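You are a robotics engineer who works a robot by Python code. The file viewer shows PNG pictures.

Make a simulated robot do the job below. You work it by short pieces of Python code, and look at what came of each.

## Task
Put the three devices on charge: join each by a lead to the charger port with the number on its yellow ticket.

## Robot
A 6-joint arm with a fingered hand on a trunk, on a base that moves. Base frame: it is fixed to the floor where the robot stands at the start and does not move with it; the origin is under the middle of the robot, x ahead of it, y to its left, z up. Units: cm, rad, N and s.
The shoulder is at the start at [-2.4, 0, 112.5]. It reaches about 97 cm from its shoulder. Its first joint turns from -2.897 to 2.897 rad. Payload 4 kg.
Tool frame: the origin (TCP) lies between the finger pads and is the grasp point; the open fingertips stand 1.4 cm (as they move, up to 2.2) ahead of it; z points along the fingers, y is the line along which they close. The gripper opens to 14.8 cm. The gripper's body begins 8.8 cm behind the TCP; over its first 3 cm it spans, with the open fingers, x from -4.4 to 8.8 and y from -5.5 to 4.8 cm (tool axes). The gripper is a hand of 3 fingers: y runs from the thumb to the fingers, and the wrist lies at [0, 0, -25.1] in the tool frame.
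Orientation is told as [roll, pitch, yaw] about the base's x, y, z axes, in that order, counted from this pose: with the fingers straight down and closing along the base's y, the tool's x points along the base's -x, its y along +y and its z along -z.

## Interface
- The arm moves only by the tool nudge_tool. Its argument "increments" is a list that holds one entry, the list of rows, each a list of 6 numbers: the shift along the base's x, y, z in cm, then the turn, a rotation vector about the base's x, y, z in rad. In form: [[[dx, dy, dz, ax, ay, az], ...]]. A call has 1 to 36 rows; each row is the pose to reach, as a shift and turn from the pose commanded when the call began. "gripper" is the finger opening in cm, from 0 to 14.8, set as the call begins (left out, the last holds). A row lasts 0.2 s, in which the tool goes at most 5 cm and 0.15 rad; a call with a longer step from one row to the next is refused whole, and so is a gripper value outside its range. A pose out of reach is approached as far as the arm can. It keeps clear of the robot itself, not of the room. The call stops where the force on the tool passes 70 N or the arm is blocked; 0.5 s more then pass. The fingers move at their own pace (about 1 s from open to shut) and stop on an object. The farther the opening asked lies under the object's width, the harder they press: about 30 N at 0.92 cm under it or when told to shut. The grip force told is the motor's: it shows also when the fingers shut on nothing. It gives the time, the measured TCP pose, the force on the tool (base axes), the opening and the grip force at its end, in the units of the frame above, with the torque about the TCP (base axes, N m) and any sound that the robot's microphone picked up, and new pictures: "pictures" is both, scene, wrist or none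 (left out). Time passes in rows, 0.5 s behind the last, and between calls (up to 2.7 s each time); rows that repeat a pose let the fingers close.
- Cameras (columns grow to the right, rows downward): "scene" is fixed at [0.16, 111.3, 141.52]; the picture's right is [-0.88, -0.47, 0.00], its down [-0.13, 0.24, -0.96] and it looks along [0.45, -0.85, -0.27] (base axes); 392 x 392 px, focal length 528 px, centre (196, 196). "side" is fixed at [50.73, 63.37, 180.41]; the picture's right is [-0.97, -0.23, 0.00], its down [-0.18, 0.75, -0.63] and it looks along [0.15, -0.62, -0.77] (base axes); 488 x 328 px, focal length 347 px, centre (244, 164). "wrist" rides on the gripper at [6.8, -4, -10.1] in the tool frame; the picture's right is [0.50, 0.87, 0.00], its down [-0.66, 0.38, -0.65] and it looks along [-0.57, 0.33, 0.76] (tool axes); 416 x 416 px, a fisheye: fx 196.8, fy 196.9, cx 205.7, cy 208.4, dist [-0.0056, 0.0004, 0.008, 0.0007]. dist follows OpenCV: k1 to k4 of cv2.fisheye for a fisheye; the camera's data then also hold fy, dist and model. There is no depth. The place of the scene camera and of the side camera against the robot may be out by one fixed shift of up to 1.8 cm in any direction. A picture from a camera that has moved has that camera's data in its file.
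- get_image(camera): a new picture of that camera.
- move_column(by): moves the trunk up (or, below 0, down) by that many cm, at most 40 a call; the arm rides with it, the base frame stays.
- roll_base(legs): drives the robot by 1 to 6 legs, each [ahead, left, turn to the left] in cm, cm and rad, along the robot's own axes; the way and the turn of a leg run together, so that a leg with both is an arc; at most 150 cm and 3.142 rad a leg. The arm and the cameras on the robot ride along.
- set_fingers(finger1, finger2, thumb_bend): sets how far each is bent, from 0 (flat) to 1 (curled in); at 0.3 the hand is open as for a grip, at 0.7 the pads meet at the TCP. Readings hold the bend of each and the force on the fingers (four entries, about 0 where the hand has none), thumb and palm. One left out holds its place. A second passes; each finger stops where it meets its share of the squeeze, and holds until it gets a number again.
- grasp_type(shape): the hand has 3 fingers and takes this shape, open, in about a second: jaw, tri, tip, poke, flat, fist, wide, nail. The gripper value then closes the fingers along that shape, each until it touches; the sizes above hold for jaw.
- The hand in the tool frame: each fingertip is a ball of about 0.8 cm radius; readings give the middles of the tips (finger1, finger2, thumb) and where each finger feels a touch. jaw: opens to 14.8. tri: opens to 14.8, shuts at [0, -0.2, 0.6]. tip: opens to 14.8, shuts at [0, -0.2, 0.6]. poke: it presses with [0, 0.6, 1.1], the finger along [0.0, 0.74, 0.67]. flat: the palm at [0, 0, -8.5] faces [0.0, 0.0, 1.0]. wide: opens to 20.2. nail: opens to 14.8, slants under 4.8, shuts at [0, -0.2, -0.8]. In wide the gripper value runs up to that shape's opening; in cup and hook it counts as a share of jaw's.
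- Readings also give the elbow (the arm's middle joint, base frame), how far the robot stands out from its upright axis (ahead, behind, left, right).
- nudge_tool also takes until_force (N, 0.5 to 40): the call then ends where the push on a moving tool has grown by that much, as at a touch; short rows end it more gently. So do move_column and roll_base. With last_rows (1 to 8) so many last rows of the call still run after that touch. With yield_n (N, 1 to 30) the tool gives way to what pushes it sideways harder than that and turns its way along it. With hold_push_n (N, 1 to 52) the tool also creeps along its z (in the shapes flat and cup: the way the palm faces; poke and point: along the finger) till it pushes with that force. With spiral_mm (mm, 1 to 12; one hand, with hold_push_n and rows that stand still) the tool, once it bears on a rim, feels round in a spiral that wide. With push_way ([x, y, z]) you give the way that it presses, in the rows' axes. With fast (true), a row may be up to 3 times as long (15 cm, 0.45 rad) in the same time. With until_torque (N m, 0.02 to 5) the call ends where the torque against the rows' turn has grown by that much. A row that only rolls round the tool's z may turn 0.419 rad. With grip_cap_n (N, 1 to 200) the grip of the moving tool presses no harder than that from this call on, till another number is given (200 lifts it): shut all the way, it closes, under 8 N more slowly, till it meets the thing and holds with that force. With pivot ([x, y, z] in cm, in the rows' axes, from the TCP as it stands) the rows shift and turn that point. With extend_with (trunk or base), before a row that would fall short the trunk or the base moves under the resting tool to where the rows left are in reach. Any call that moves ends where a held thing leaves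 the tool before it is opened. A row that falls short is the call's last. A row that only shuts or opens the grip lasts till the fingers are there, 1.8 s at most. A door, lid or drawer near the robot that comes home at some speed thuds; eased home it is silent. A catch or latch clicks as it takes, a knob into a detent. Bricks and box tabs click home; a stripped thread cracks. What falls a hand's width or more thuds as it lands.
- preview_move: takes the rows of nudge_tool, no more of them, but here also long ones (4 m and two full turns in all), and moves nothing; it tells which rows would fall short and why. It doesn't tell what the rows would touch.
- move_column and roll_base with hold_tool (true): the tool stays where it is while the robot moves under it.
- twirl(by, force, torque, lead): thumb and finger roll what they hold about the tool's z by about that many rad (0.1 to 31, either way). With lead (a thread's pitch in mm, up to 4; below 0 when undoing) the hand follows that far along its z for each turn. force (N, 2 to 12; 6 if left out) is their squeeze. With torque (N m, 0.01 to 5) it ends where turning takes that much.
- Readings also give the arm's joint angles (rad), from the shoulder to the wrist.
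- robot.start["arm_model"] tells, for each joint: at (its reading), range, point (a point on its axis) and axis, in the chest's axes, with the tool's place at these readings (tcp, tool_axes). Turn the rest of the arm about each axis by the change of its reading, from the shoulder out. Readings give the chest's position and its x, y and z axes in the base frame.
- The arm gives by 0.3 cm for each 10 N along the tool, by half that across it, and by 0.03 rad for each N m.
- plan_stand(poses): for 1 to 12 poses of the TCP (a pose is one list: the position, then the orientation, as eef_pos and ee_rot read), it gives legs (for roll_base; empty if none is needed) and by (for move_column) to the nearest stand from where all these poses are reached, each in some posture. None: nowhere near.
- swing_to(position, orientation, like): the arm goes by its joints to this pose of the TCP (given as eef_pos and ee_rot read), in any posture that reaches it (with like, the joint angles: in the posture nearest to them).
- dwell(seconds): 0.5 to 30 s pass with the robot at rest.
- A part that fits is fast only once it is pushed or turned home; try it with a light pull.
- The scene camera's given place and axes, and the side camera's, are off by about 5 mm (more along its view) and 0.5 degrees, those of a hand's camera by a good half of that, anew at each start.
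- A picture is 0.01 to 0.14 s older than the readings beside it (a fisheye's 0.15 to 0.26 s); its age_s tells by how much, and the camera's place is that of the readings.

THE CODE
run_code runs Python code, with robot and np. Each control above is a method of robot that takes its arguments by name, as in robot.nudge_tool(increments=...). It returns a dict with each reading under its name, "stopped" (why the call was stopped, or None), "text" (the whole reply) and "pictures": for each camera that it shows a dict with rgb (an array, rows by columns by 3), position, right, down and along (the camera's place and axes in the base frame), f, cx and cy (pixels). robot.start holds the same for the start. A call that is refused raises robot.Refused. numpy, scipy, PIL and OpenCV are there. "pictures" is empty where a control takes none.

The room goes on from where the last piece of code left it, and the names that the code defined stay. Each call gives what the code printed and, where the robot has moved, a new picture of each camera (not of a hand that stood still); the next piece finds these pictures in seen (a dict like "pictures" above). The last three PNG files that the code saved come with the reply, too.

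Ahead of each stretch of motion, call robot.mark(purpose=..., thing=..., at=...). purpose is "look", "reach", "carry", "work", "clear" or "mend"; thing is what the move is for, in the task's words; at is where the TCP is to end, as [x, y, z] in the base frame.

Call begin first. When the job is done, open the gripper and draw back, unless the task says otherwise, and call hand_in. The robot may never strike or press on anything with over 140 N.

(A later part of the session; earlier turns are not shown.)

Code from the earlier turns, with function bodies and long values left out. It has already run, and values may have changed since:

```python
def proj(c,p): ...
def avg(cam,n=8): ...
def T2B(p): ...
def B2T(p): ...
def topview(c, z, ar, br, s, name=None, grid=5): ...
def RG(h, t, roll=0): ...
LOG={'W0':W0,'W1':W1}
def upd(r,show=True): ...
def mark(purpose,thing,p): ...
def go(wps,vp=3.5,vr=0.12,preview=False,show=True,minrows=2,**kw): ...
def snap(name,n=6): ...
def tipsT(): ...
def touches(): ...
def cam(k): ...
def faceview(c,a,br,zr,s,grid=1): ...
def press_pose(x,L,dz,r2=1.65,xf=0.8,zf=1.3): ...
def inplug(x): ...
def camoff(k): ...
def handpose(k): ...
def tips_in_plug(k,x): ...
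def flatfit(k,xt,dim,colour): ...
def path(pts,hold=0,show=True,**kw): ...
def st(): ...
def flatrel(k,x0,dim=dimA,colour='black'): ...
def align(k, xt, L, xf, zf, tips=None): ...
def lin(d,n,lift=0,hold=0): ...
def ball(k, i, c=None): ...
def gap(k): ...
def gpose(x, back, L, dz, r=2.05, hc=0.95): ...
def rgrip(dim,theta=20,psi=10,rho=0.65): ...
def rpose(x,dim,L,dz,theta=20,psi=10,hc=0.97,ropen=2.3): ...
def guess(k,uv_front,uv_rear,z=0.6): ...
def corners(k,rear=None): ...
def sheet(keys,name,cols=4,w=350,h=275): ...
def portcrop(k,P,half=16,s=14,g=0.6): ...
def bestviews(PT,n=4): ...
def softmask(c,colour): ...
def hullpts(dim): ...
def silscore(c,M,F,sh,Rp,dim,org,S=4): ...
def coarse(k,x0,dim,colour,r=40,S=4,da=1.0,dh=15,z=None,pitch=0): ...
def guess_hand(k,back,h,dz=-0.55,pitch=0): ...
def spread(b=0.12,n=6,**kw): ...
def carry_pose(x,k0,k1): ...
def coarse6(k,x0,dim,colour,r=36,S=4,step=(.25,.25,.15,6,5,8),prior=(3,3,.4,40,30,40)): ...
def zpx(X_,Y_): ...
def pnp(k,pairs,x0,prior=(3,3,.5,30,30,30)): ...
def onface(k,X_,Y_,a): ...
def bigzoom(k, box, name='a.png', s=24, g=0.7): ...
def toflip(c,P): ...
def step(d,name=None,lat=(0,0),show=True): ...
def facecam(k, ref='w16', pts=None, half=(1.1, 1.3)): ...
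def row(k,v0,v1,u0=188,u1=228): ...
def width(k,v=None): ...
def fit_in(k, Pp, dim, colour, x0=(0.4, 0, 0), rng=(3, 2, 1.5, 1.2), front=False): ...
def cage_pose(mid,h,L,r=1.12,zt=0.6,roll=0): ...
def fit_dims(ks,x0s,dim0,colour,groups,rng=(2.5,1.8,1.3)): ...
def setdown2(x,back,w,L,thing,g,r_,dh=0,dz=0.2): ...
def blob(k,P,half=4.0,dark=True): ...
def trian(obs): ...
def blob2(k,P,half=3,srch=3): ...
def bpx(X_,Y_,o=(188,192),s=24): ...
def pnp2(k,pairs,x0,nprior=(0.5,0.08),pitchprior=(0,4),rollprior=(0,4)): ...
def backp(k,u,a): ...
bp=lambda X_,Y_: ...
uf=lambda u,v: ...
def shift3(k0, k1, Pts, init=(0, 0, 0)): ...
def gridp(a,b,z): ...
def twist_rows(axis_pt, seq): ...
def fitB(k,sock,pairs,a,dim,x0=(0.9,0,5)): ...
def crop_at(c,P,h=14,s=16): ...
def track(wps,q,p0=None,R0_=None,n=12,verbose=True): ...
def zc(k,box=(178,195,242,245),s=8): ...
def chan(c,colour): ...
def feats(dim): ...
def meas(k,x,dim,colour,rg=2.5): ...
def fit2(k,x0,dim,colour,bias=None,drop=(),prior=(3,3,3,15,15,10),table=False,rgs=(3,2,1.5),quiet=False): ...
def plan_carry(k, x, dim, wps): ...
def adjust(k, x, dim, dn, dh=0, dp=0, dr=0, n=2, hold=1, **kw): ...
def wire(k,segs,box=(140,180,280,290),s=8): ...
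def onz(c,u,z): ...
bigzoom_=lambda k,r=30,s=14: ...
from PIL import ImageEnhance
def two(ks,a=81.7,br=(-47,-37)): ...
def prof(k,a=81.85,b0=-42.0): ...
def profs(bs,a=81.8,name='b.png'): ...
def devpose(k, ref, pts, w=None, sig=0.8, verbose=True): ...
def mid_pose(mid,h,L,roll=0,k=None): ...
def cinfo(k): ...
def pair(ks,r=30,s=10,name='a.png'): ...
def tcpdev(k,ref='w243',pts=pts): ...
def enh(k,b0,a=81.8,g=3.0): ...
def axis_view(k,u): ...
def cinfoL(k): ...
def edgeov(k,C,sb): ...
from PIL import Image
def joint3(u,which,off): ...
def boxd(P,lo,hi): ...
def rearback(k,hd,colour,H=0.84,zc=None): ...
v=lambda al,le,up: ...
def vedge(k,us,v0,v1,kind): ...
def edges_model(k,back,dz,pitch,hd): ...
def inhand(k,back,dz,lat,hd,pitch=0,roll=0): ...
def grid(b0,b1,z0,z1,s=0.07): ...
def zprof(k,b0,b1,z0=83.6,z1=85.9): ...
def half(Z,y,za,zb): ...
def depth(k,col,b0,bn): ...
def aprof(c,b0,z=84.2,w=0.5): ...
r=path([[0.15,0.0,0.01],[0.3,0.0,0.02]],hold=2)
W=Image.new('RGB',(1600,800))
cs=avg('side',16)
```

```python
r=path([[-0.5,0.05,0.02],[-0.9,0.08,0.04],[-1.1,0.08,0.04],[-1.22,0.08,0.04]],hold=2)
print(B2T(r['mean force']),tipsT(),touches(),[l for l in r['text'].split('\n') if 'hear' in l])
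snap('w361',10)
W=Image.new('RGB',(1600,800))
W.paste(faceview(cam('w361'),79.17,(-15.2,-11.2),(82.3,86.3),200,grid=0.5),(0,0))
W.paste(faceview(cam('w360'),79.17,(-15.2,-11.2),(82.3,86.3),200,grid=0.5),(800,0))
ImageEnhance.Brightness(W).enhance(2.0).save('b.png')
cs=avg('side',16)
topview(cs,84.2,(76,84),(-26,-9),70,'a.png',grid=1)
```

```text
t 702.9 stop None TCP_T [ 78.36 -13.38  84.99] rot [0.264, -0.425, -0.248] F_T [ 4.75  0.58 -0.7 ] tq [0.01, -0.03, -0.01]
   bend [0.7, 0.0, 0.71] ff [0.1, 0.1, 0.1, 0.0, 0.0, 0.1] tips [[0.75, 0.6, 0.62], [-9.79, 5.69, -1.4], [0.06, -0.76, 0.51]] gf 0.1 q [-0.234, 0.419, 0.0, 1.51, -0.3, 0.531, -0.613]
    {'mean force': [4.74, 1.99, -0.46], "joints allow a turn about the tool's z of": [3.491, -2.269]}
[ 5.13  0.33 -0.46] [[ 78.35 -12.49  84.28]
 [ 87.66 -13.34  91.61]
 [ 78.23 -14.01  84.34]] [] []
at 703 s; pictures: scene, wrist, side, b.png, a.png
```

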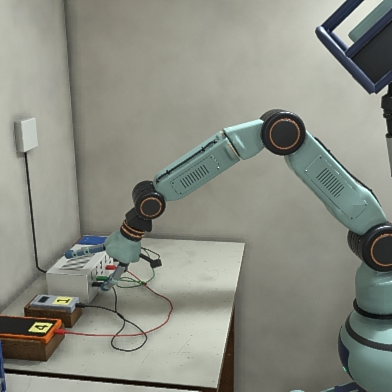

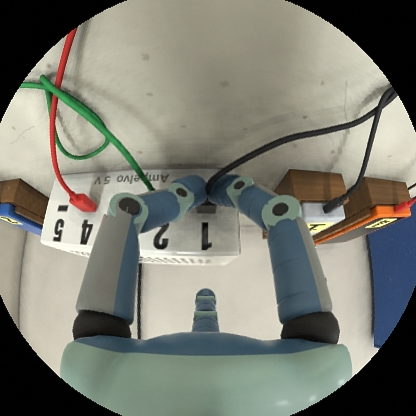

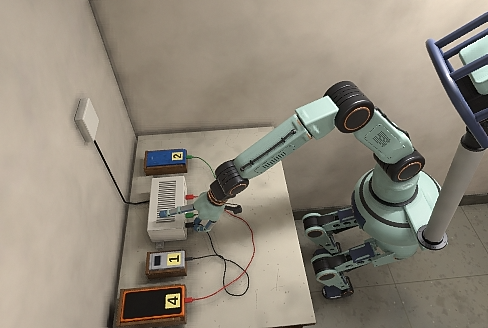

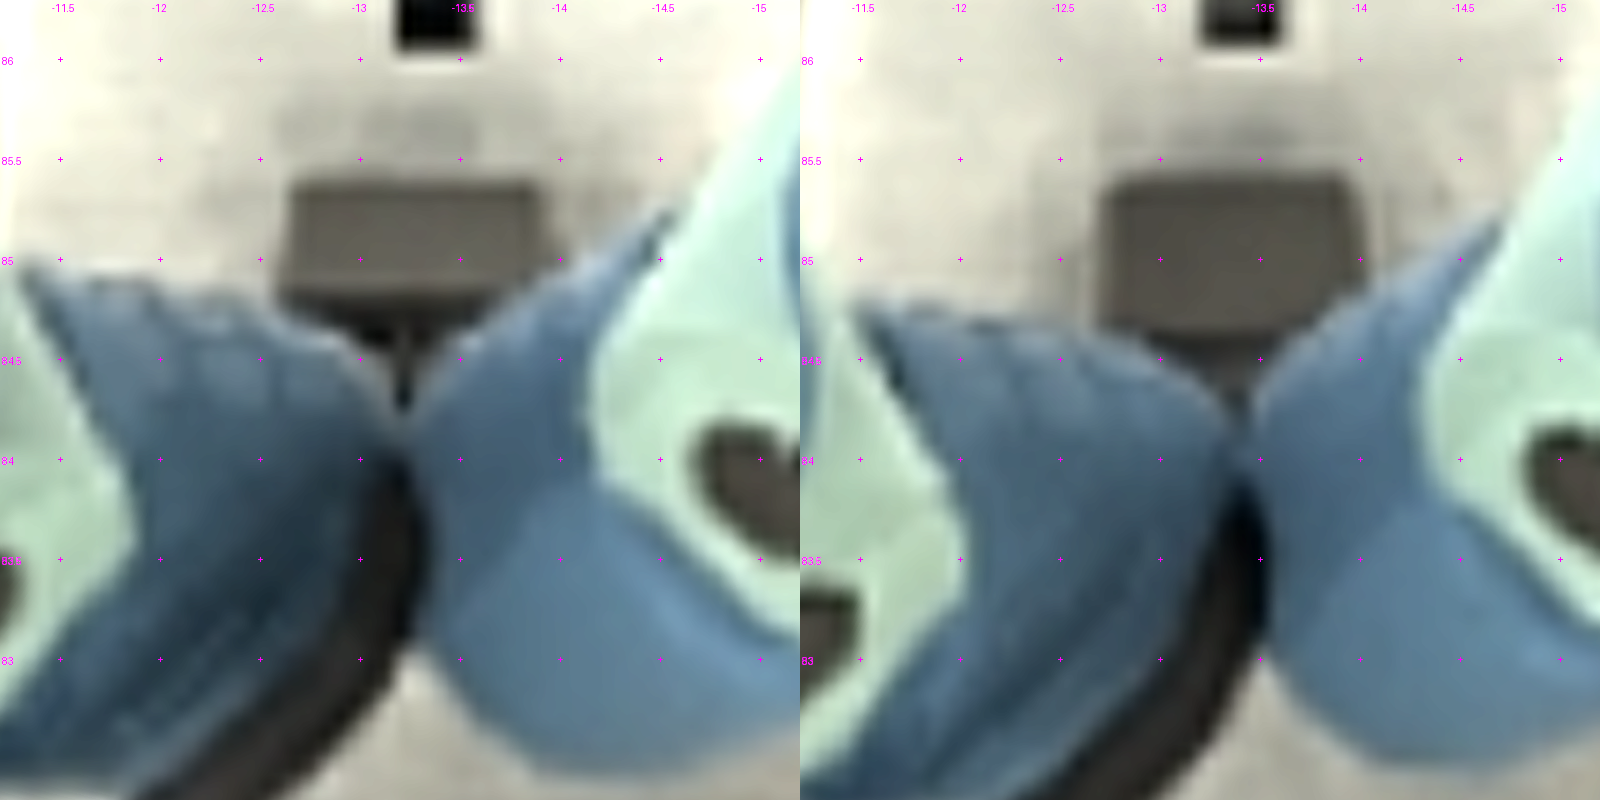

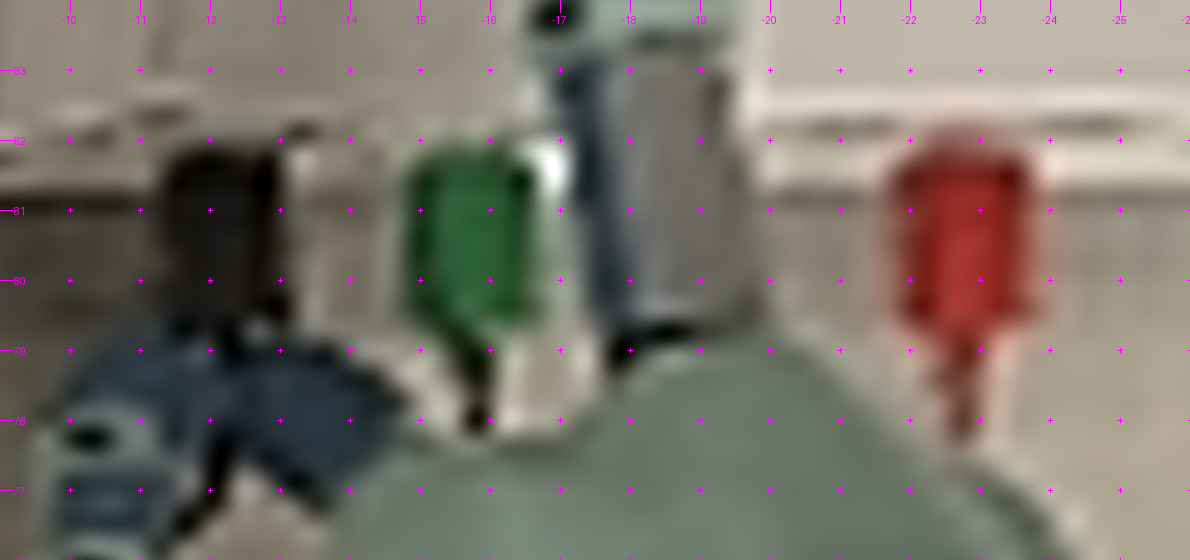

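```python
mark('clear','black lead, big plug in charger port 1',T2B([72,-13.3,95]))
r=path([[0.18,0,-0.08],[0.33,0,-0.15]],hold=0)
r=upd(robot.set_fingers(finger1=0.65,thumb_bend=0.65));print(tipsT(),touches())
snap('w362',10)
W=Image.new('RGB',(1600,800))
W.paste(faceview(cam('w362'),79.17,(-15.2,-11.2),(82.3,86.3),200,grid=0.5),(0,0))
W.paste(faceview(cam('w351'),79.17,(-18.9,-14.9),(82.3,86.3),200,grid=0.5),(800,0))
ImageEnhance.Brightness(W).enhance(2.0).save('b.png')
cs=avg('side',16)
topview(cs,84.2,(76,84),(-26,-9),70,'a.png',grid=1)
```

```text
t 703.8 stop None TCP_T [ 78.37 -13.46  84.85] rot [0.261, -0.424, -0.247] F_T [2.22 0.29 1.1 ] tq [0.01, 0.01, -0.02]
   bend [0.7, 0.0, 0.71] ff [0.4, 0.1, 0.0, 0.1, 0.2, 0.0] tips [[0.75, 0.6, 0.62], [-9.79, 5.69, -1.4], [0.06, -0.76, 0.51]] gf 0.1 q [-0.232, 0.426, 0.0, 1.503, -0.298, 0.534, -0.616]
    {'touch': [[0.16, 0.79, 0.96], None, None], "joints allow a turn about the tool's z of": [3.491, -2.269]}
t 704.7 stop None TCP_T [ 78.33 -13.46  84.84] rot [0.259, -0.424, -0.247] F_T [ 0.07  0.19 -0.1 ] tq [-0.03, 0.02, -0.02]
   bend [0.66, 0.0, 0.65] ff [0.1, 0.1, 0.1, 0.1, 0.0, 0.1] tips [[1.44, 0.81, 0.52], [-9.79, 5.69, -1.4], [0.0, -1.71, 0.61]] gf 0.1 q [-0.232, 0.424, 0.0, 1.504, -0.298, 0.534, -0.614]
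    {'mean force': [0.39, 0.35, -0.17]}
[[ 77.83 -12.04  83.98]
 [ 87.64 -13.41  91.43]
 [ 77.86 -14.95  83.9 ]] []
at 705 s; pictures: scene, wrist, side, b.png, a.png
```

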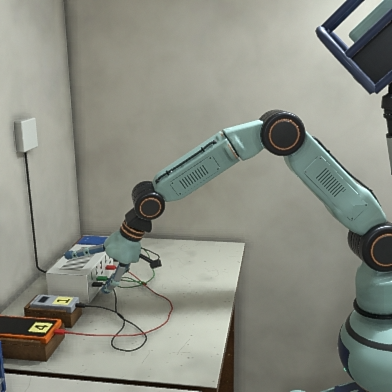

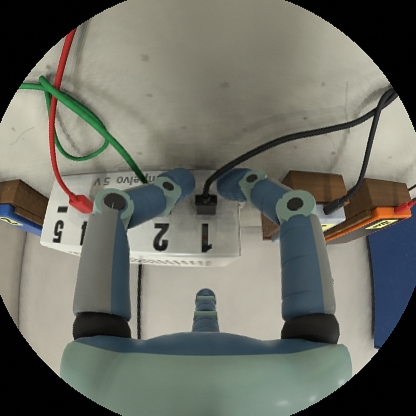

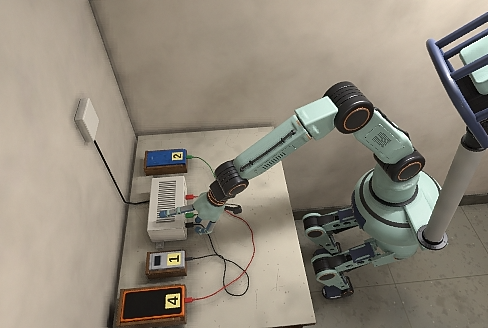

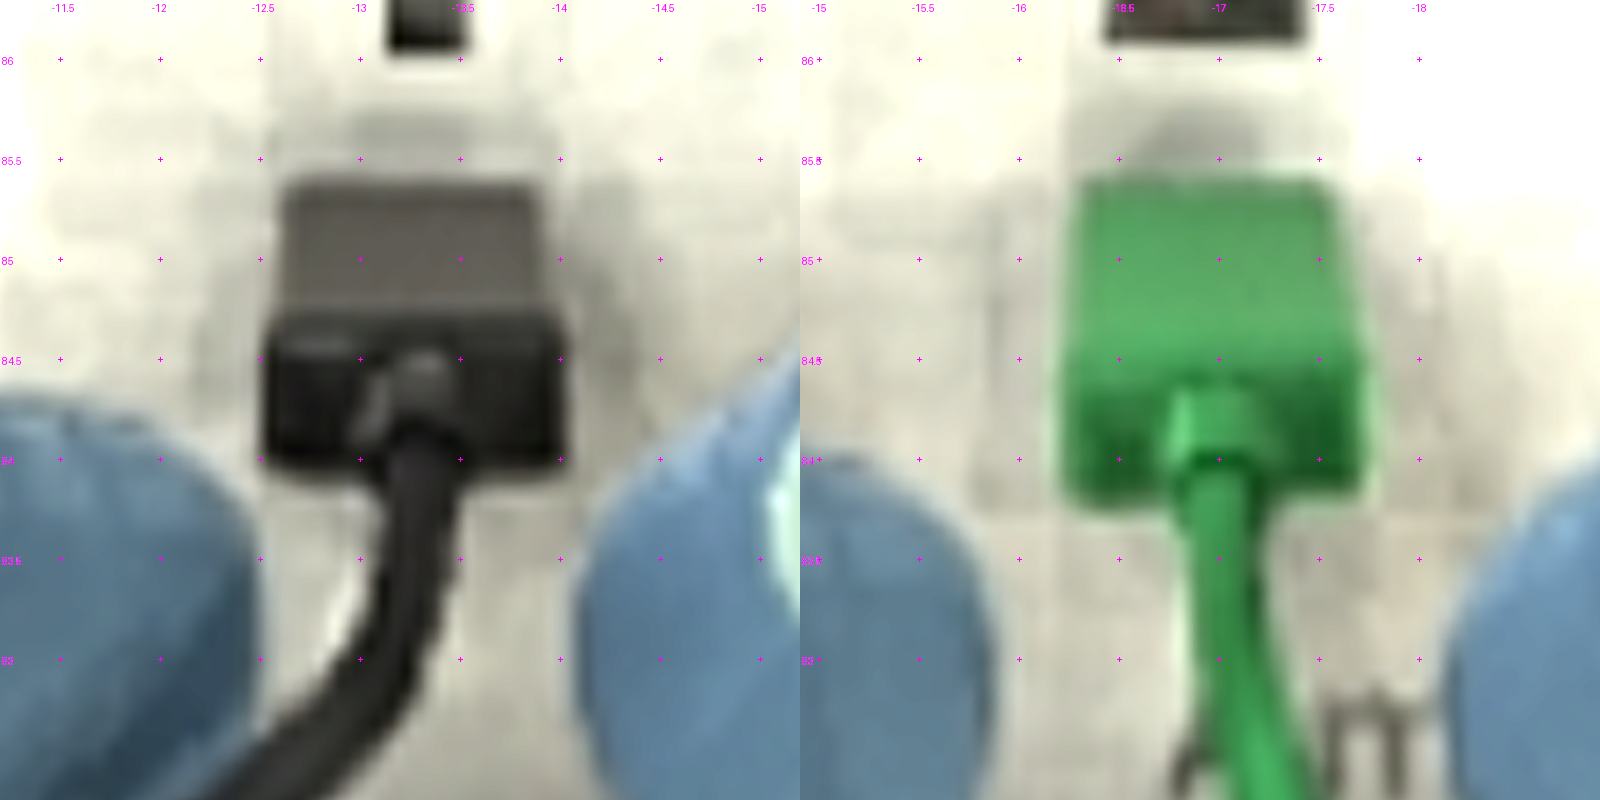

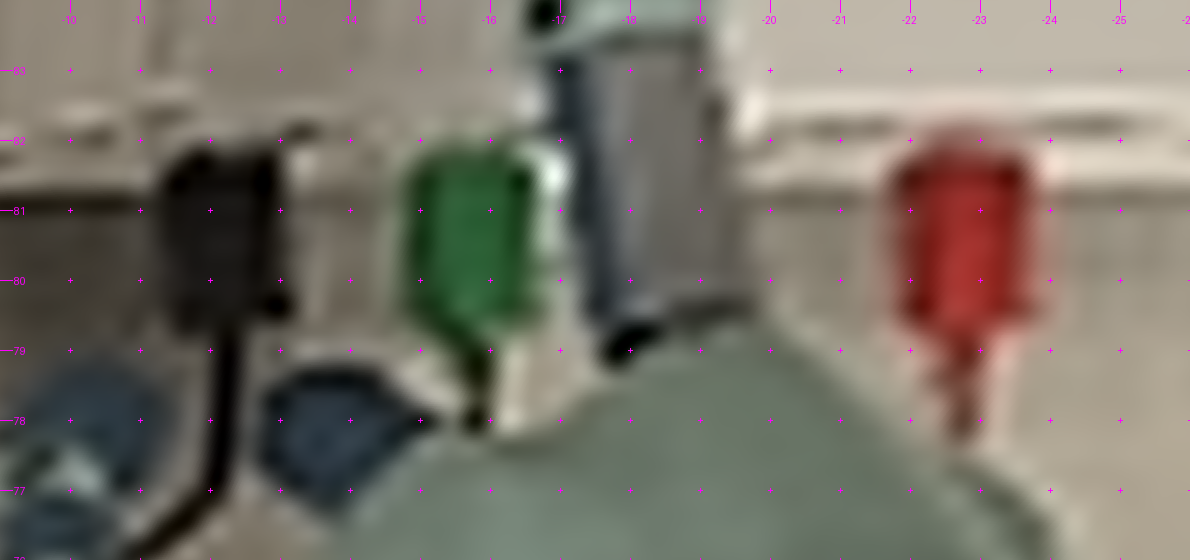

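```python
pe=T2B([60,-15,101])
mark('clear','hand away from the leads',pe)
r=path([[0,0,0.7],[-0.1,0,2.2],[-0.5,0,4.5],[-1.4,0,7.0]],hold=0)
print(r['stopped'],tipsT())
snap('w363',6)
if not r['stopped']:
    r=go([(pe,RG(0,20))],vp=3.5,vr=0.1,gripper=14.8,grip_cap_n=200)
    snap('w364',8)
Image.fromarray(LOG['w363']['rgb'][60:260,0:416]).resize((1664,800),Image.BICUBIC).rotate(180).save('a.png')
cs=avg('side',24);cc=avg('scene',24)
topview(cs,84.2,(52,100),(-52,20),22,'b.png',grid=5)
Image.fromarray(cc['rgb'][225:375,0:250]).resize((1500,900),Image.BICUBIC).save('c.png')
```

```text
t 706.0 stop None TCP_T [ 76.98 -13.28  91.72] rot [0.259, -0.424, -0.247] F_T [-0.35  0.23 -0.8 ] tq [0.01, 0.01, 0.0]
   bend [0.66, 0.0, 0.65] ff [0.1, 0.0, 0.1, 0.0, 0.1, 0.0] tips [[1.44, 0.81, 0.52], [-9.79, 5.69, -1.4], [0.0, -1.71, 0.61]] gf 0.1 q [-0.248, 0.316, 0.0, 1.478, -0.26, 0.668, -0.656]
    {"joints allow a turn about the tool's z of": [3.665, -2.269]}
None [[ 76.49 -11.86  90.86]
 [ 86.29 -13.23  98.31]
 [ 76.51 -14.77  90.78]]
t 708.0 stop None TCP_T [ 59.99 -14.94 101.01] rot [0.18, -0.303, -0.219] F_T [ 0.85 -0.29 -0.4 ] tq [0.01, 0.02, -0.02]
   bend [0.3, 0.3, 0.31] ff [0.0, 0.1, 0.0, 0.0, 0.0, 0.1] tips [[7.03, 4.04, 0.58], [-7.08, 4.07, 0.59], [-0.01, -8.24, 0.6]] gf 0.0 q [-0.309, -0.115, 0.0, 1.785, -0.206, 0.934, -0.667]
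    {"joints allow a turn about the tool's z of": [3.665, -2.269]}
at 708 s; pictures: scene, wrist, side, a.png, b.png, c.png
```

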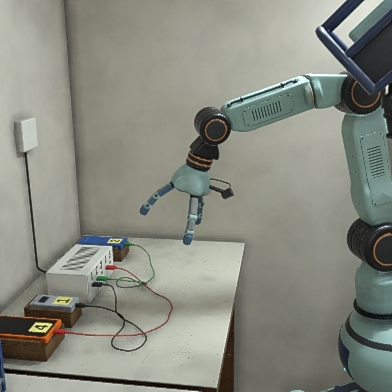

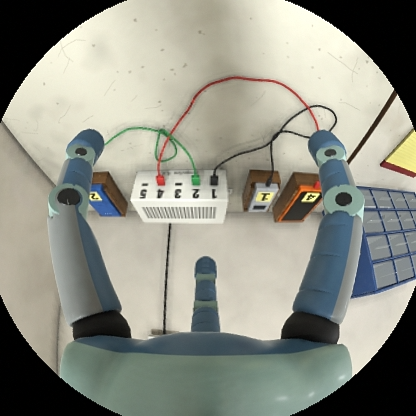

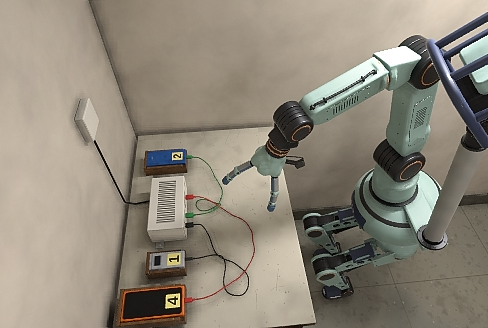

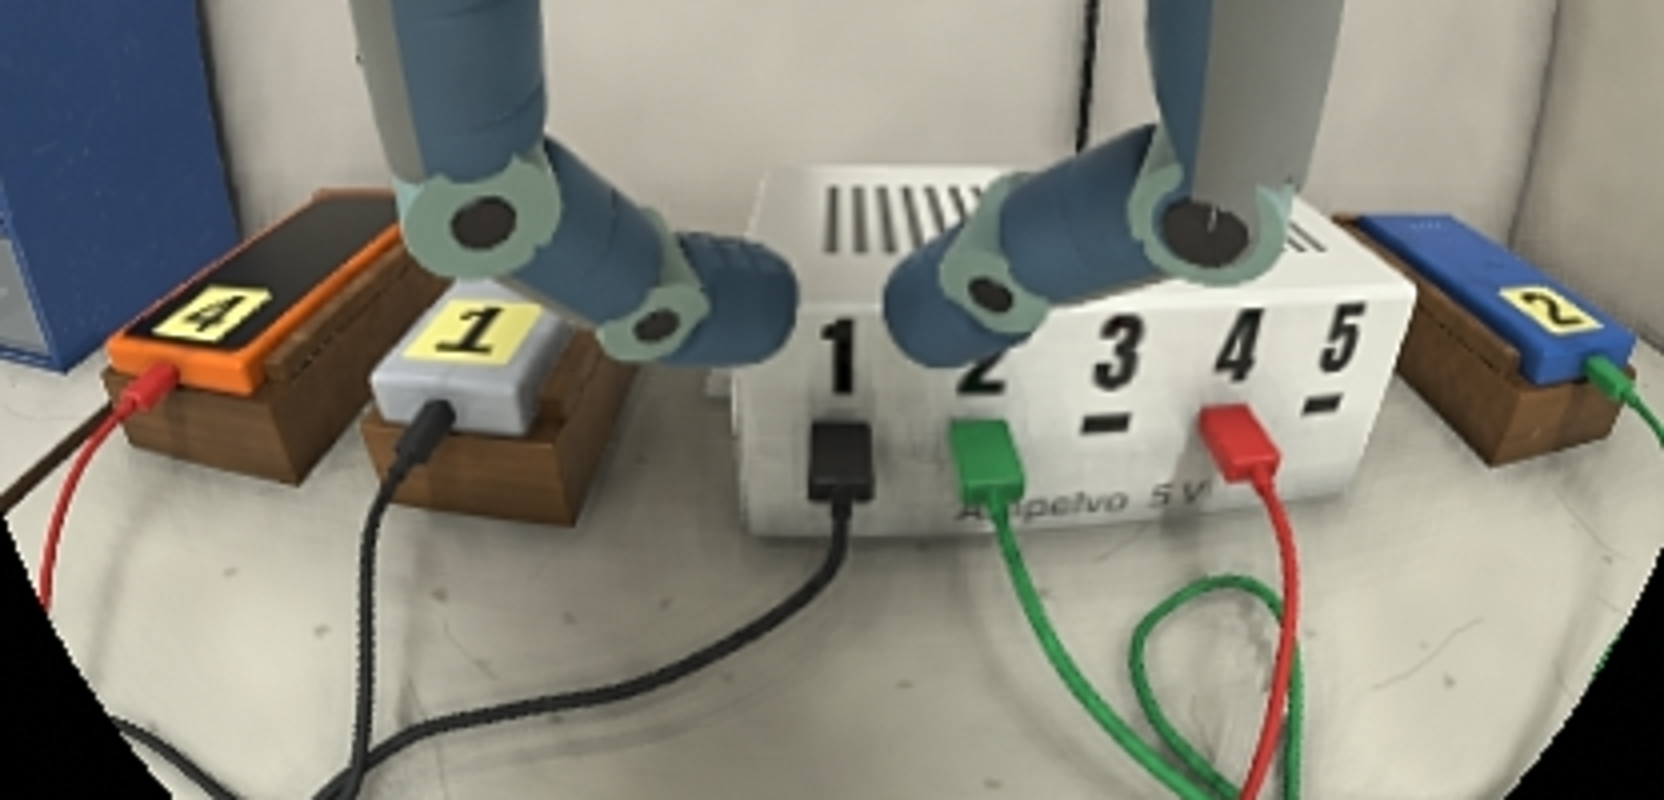

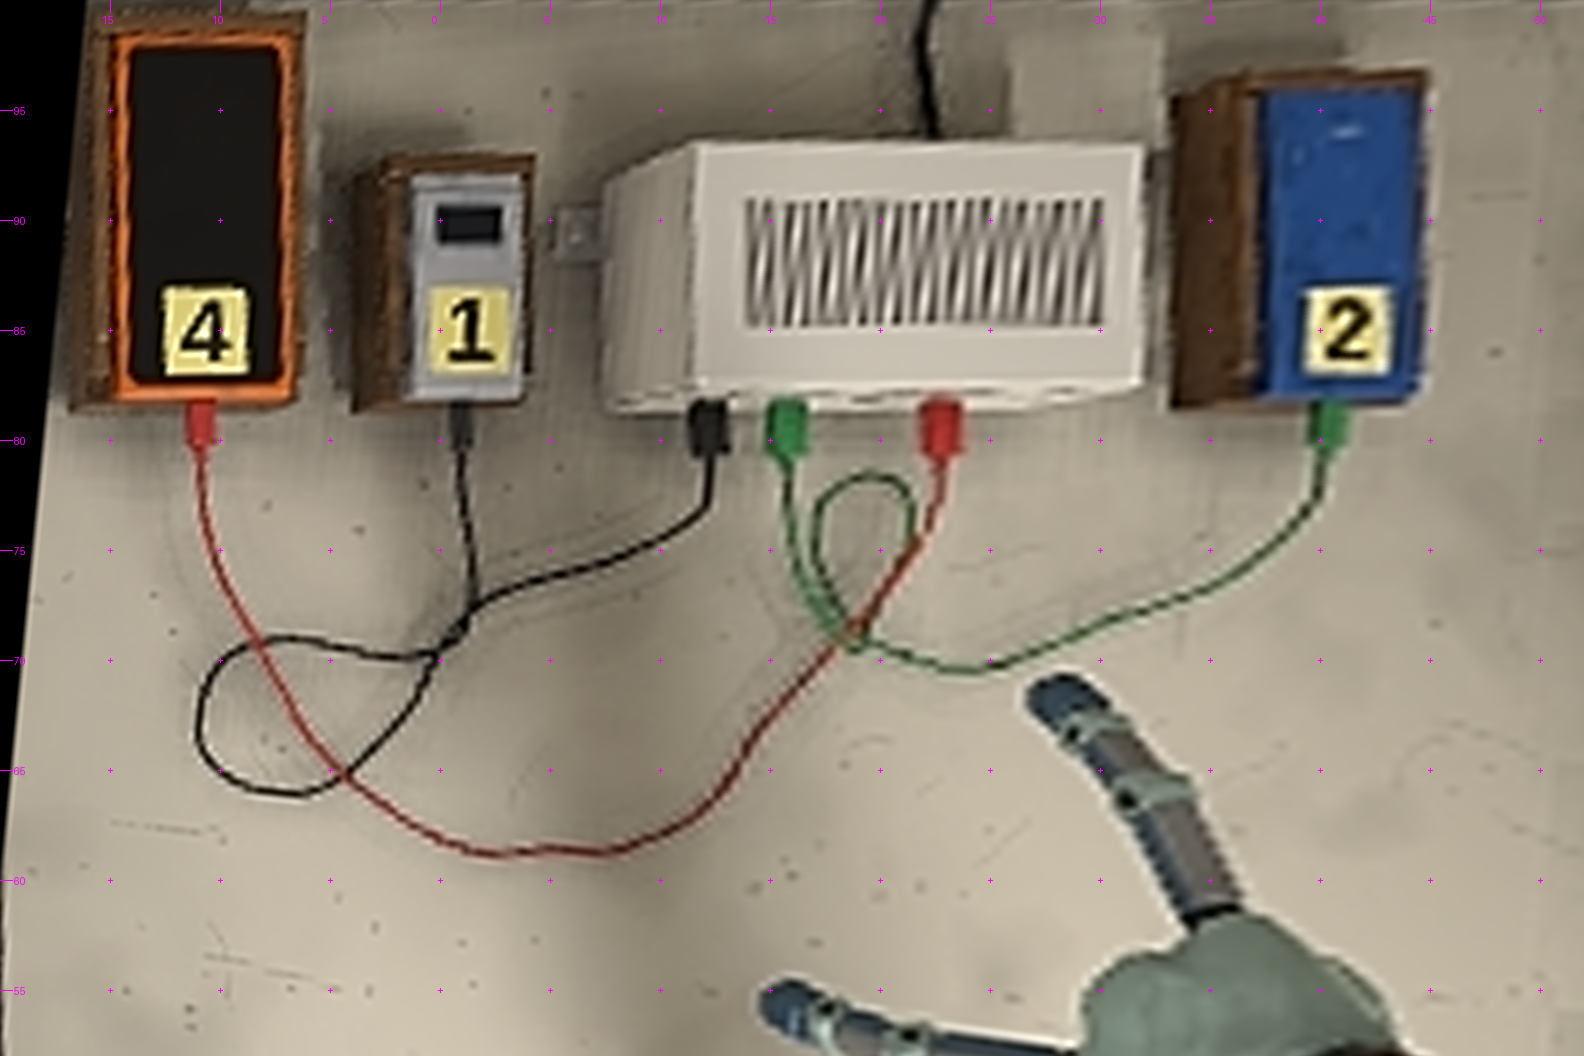

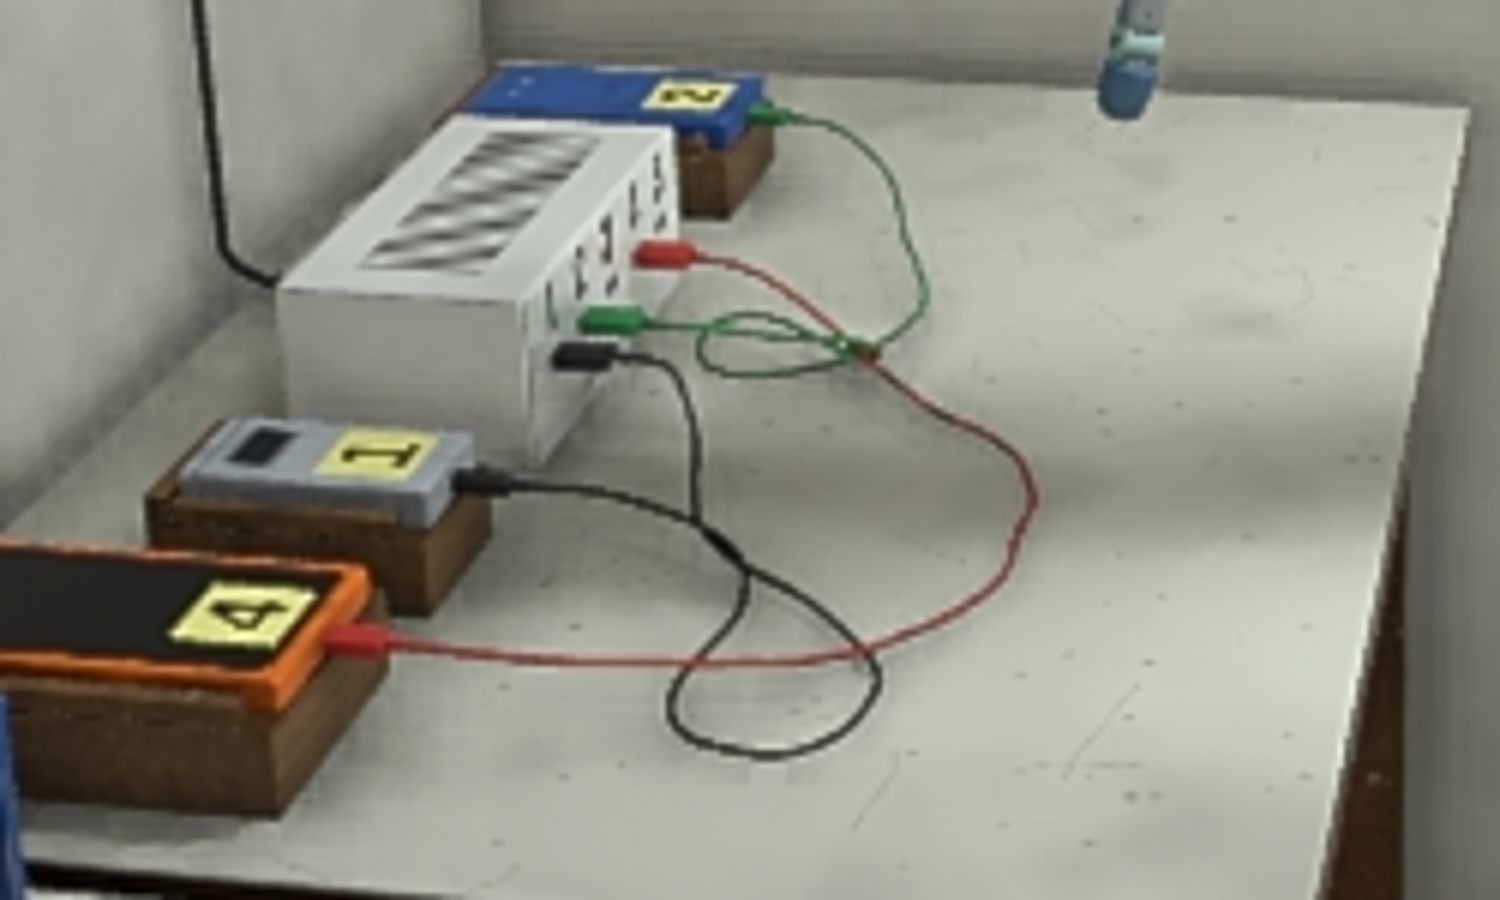

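```python
W=Image.new('RGB',(1680,1120))
for i,(b0,bt) in enumerate([(10.85,10.0),(-0.95,-2.0),(-40.3,-42.0)]):
    W.paste(topview(cs,84.2,(77,84),(b0-3.5,b0+3.5),80,grid=1),(560*i,0))
    c=cam('w363');u=np.round(proj(c,T2B([80.9,bt,84.2]))).astype(int)
    im=Image.fromarray(c['rgb']).crop((u[0]-20,u[1]-20,u[0]+20,u[1]+20)).resize((560,560),Image.BICUBIC).rotate(180)
    W.paste(ImageEnhance.Brightness(im).enhance(1.3),(560*i,560))
W.save('a.png')
W=Image.new('RGB',(1680,560))
for i,k in enumerate(['w291','w324','w328']):
    W.paste(topview(cam(k),84.4,(77,84),(-45.5,-38.5),80,grid=1),(560*i,0))
W.save('b.png')
```

```text
at 708 s; pictures: a.png, b.png
```

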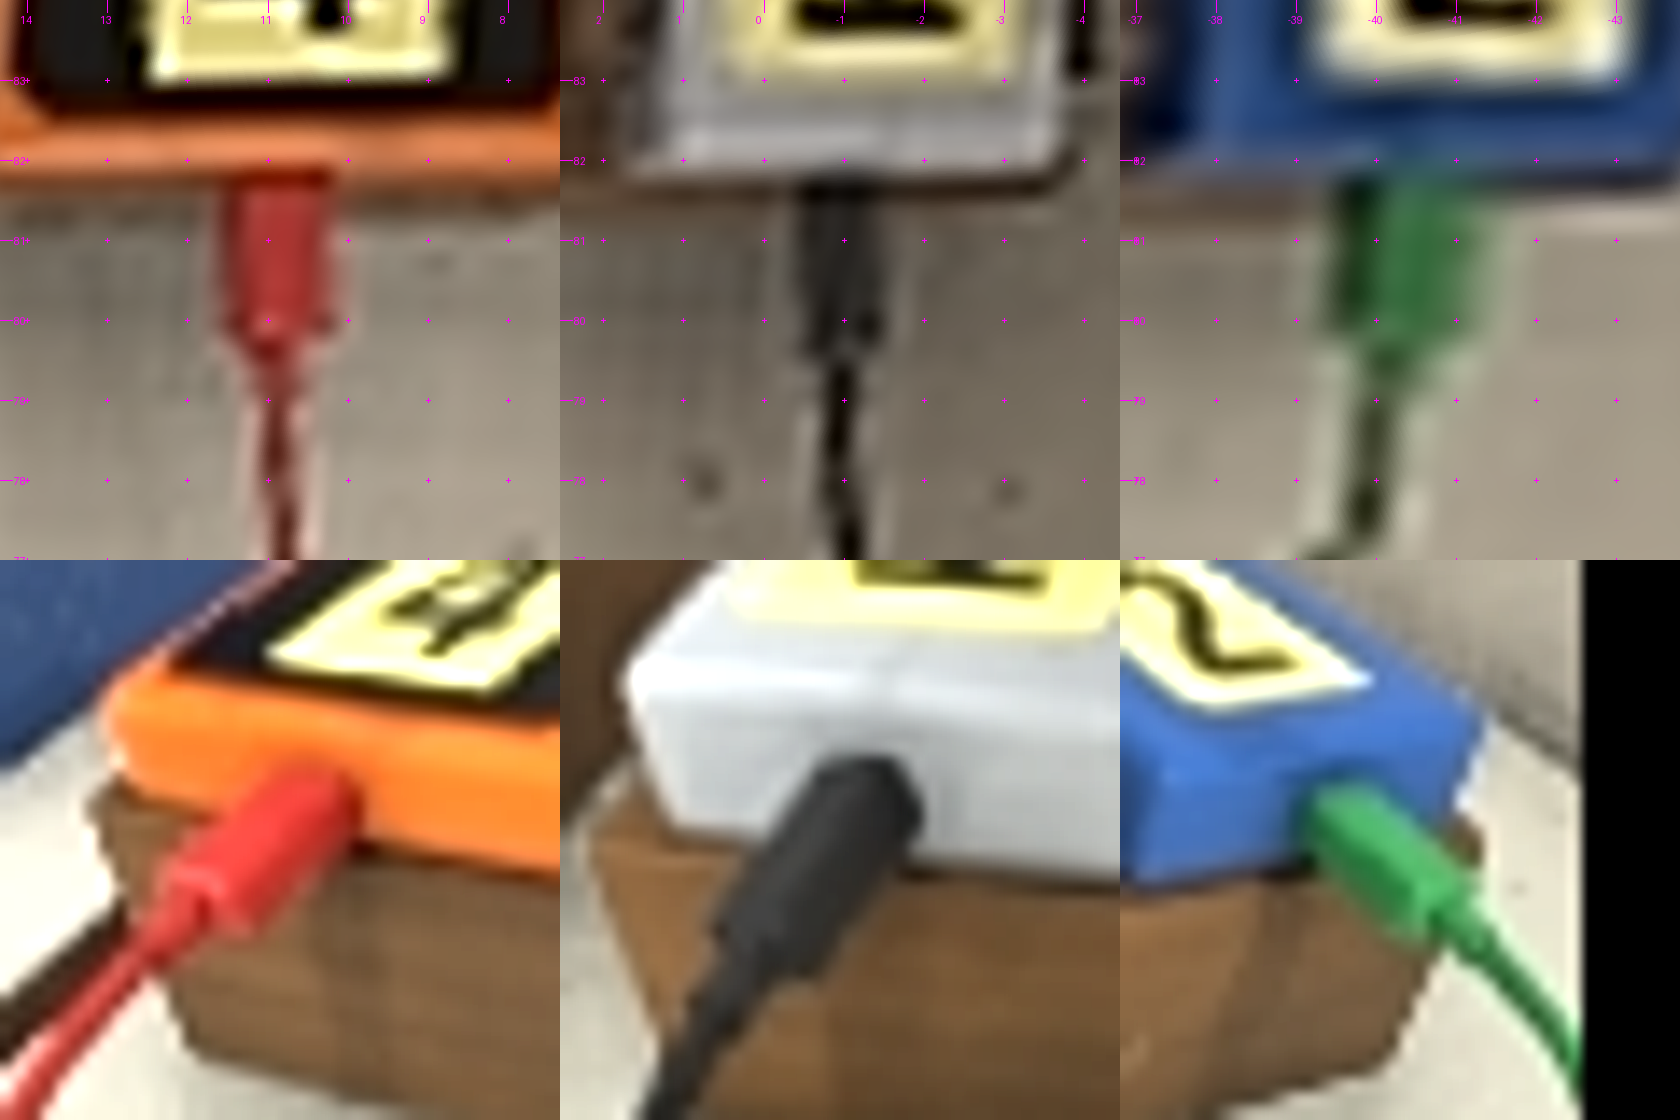

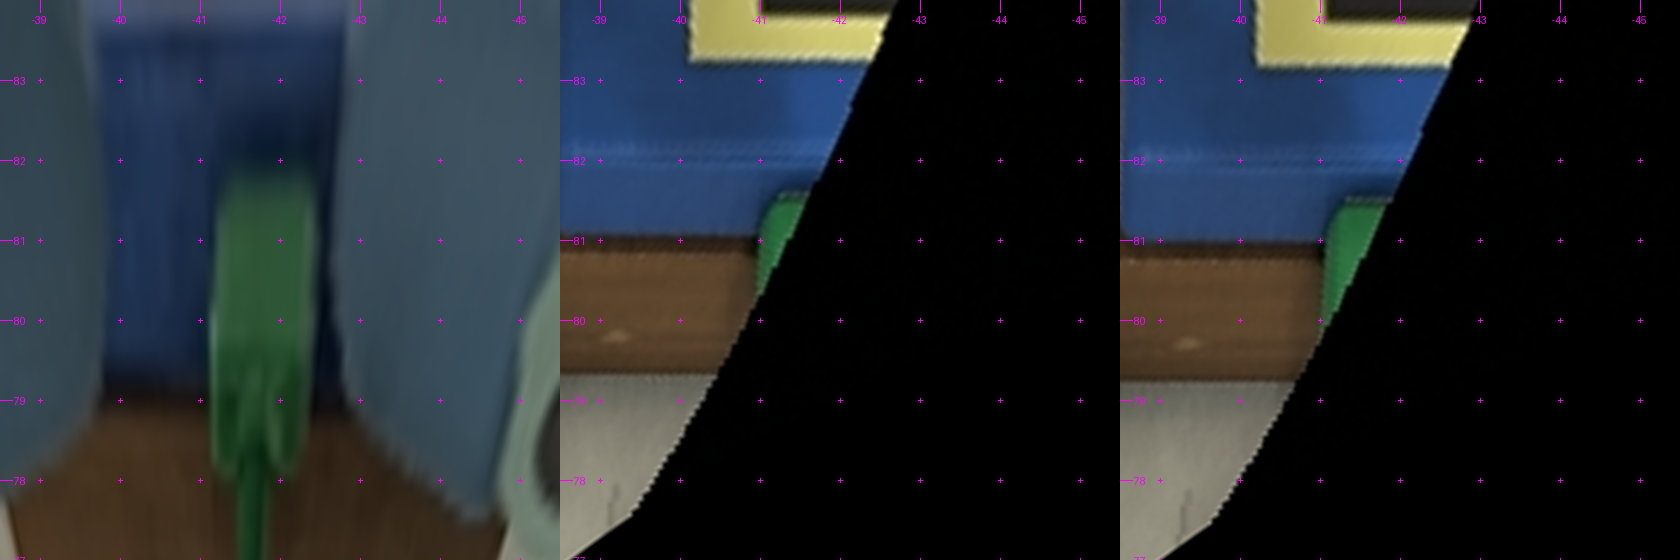

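Request:
hand_in()

```text
Handed in.
```

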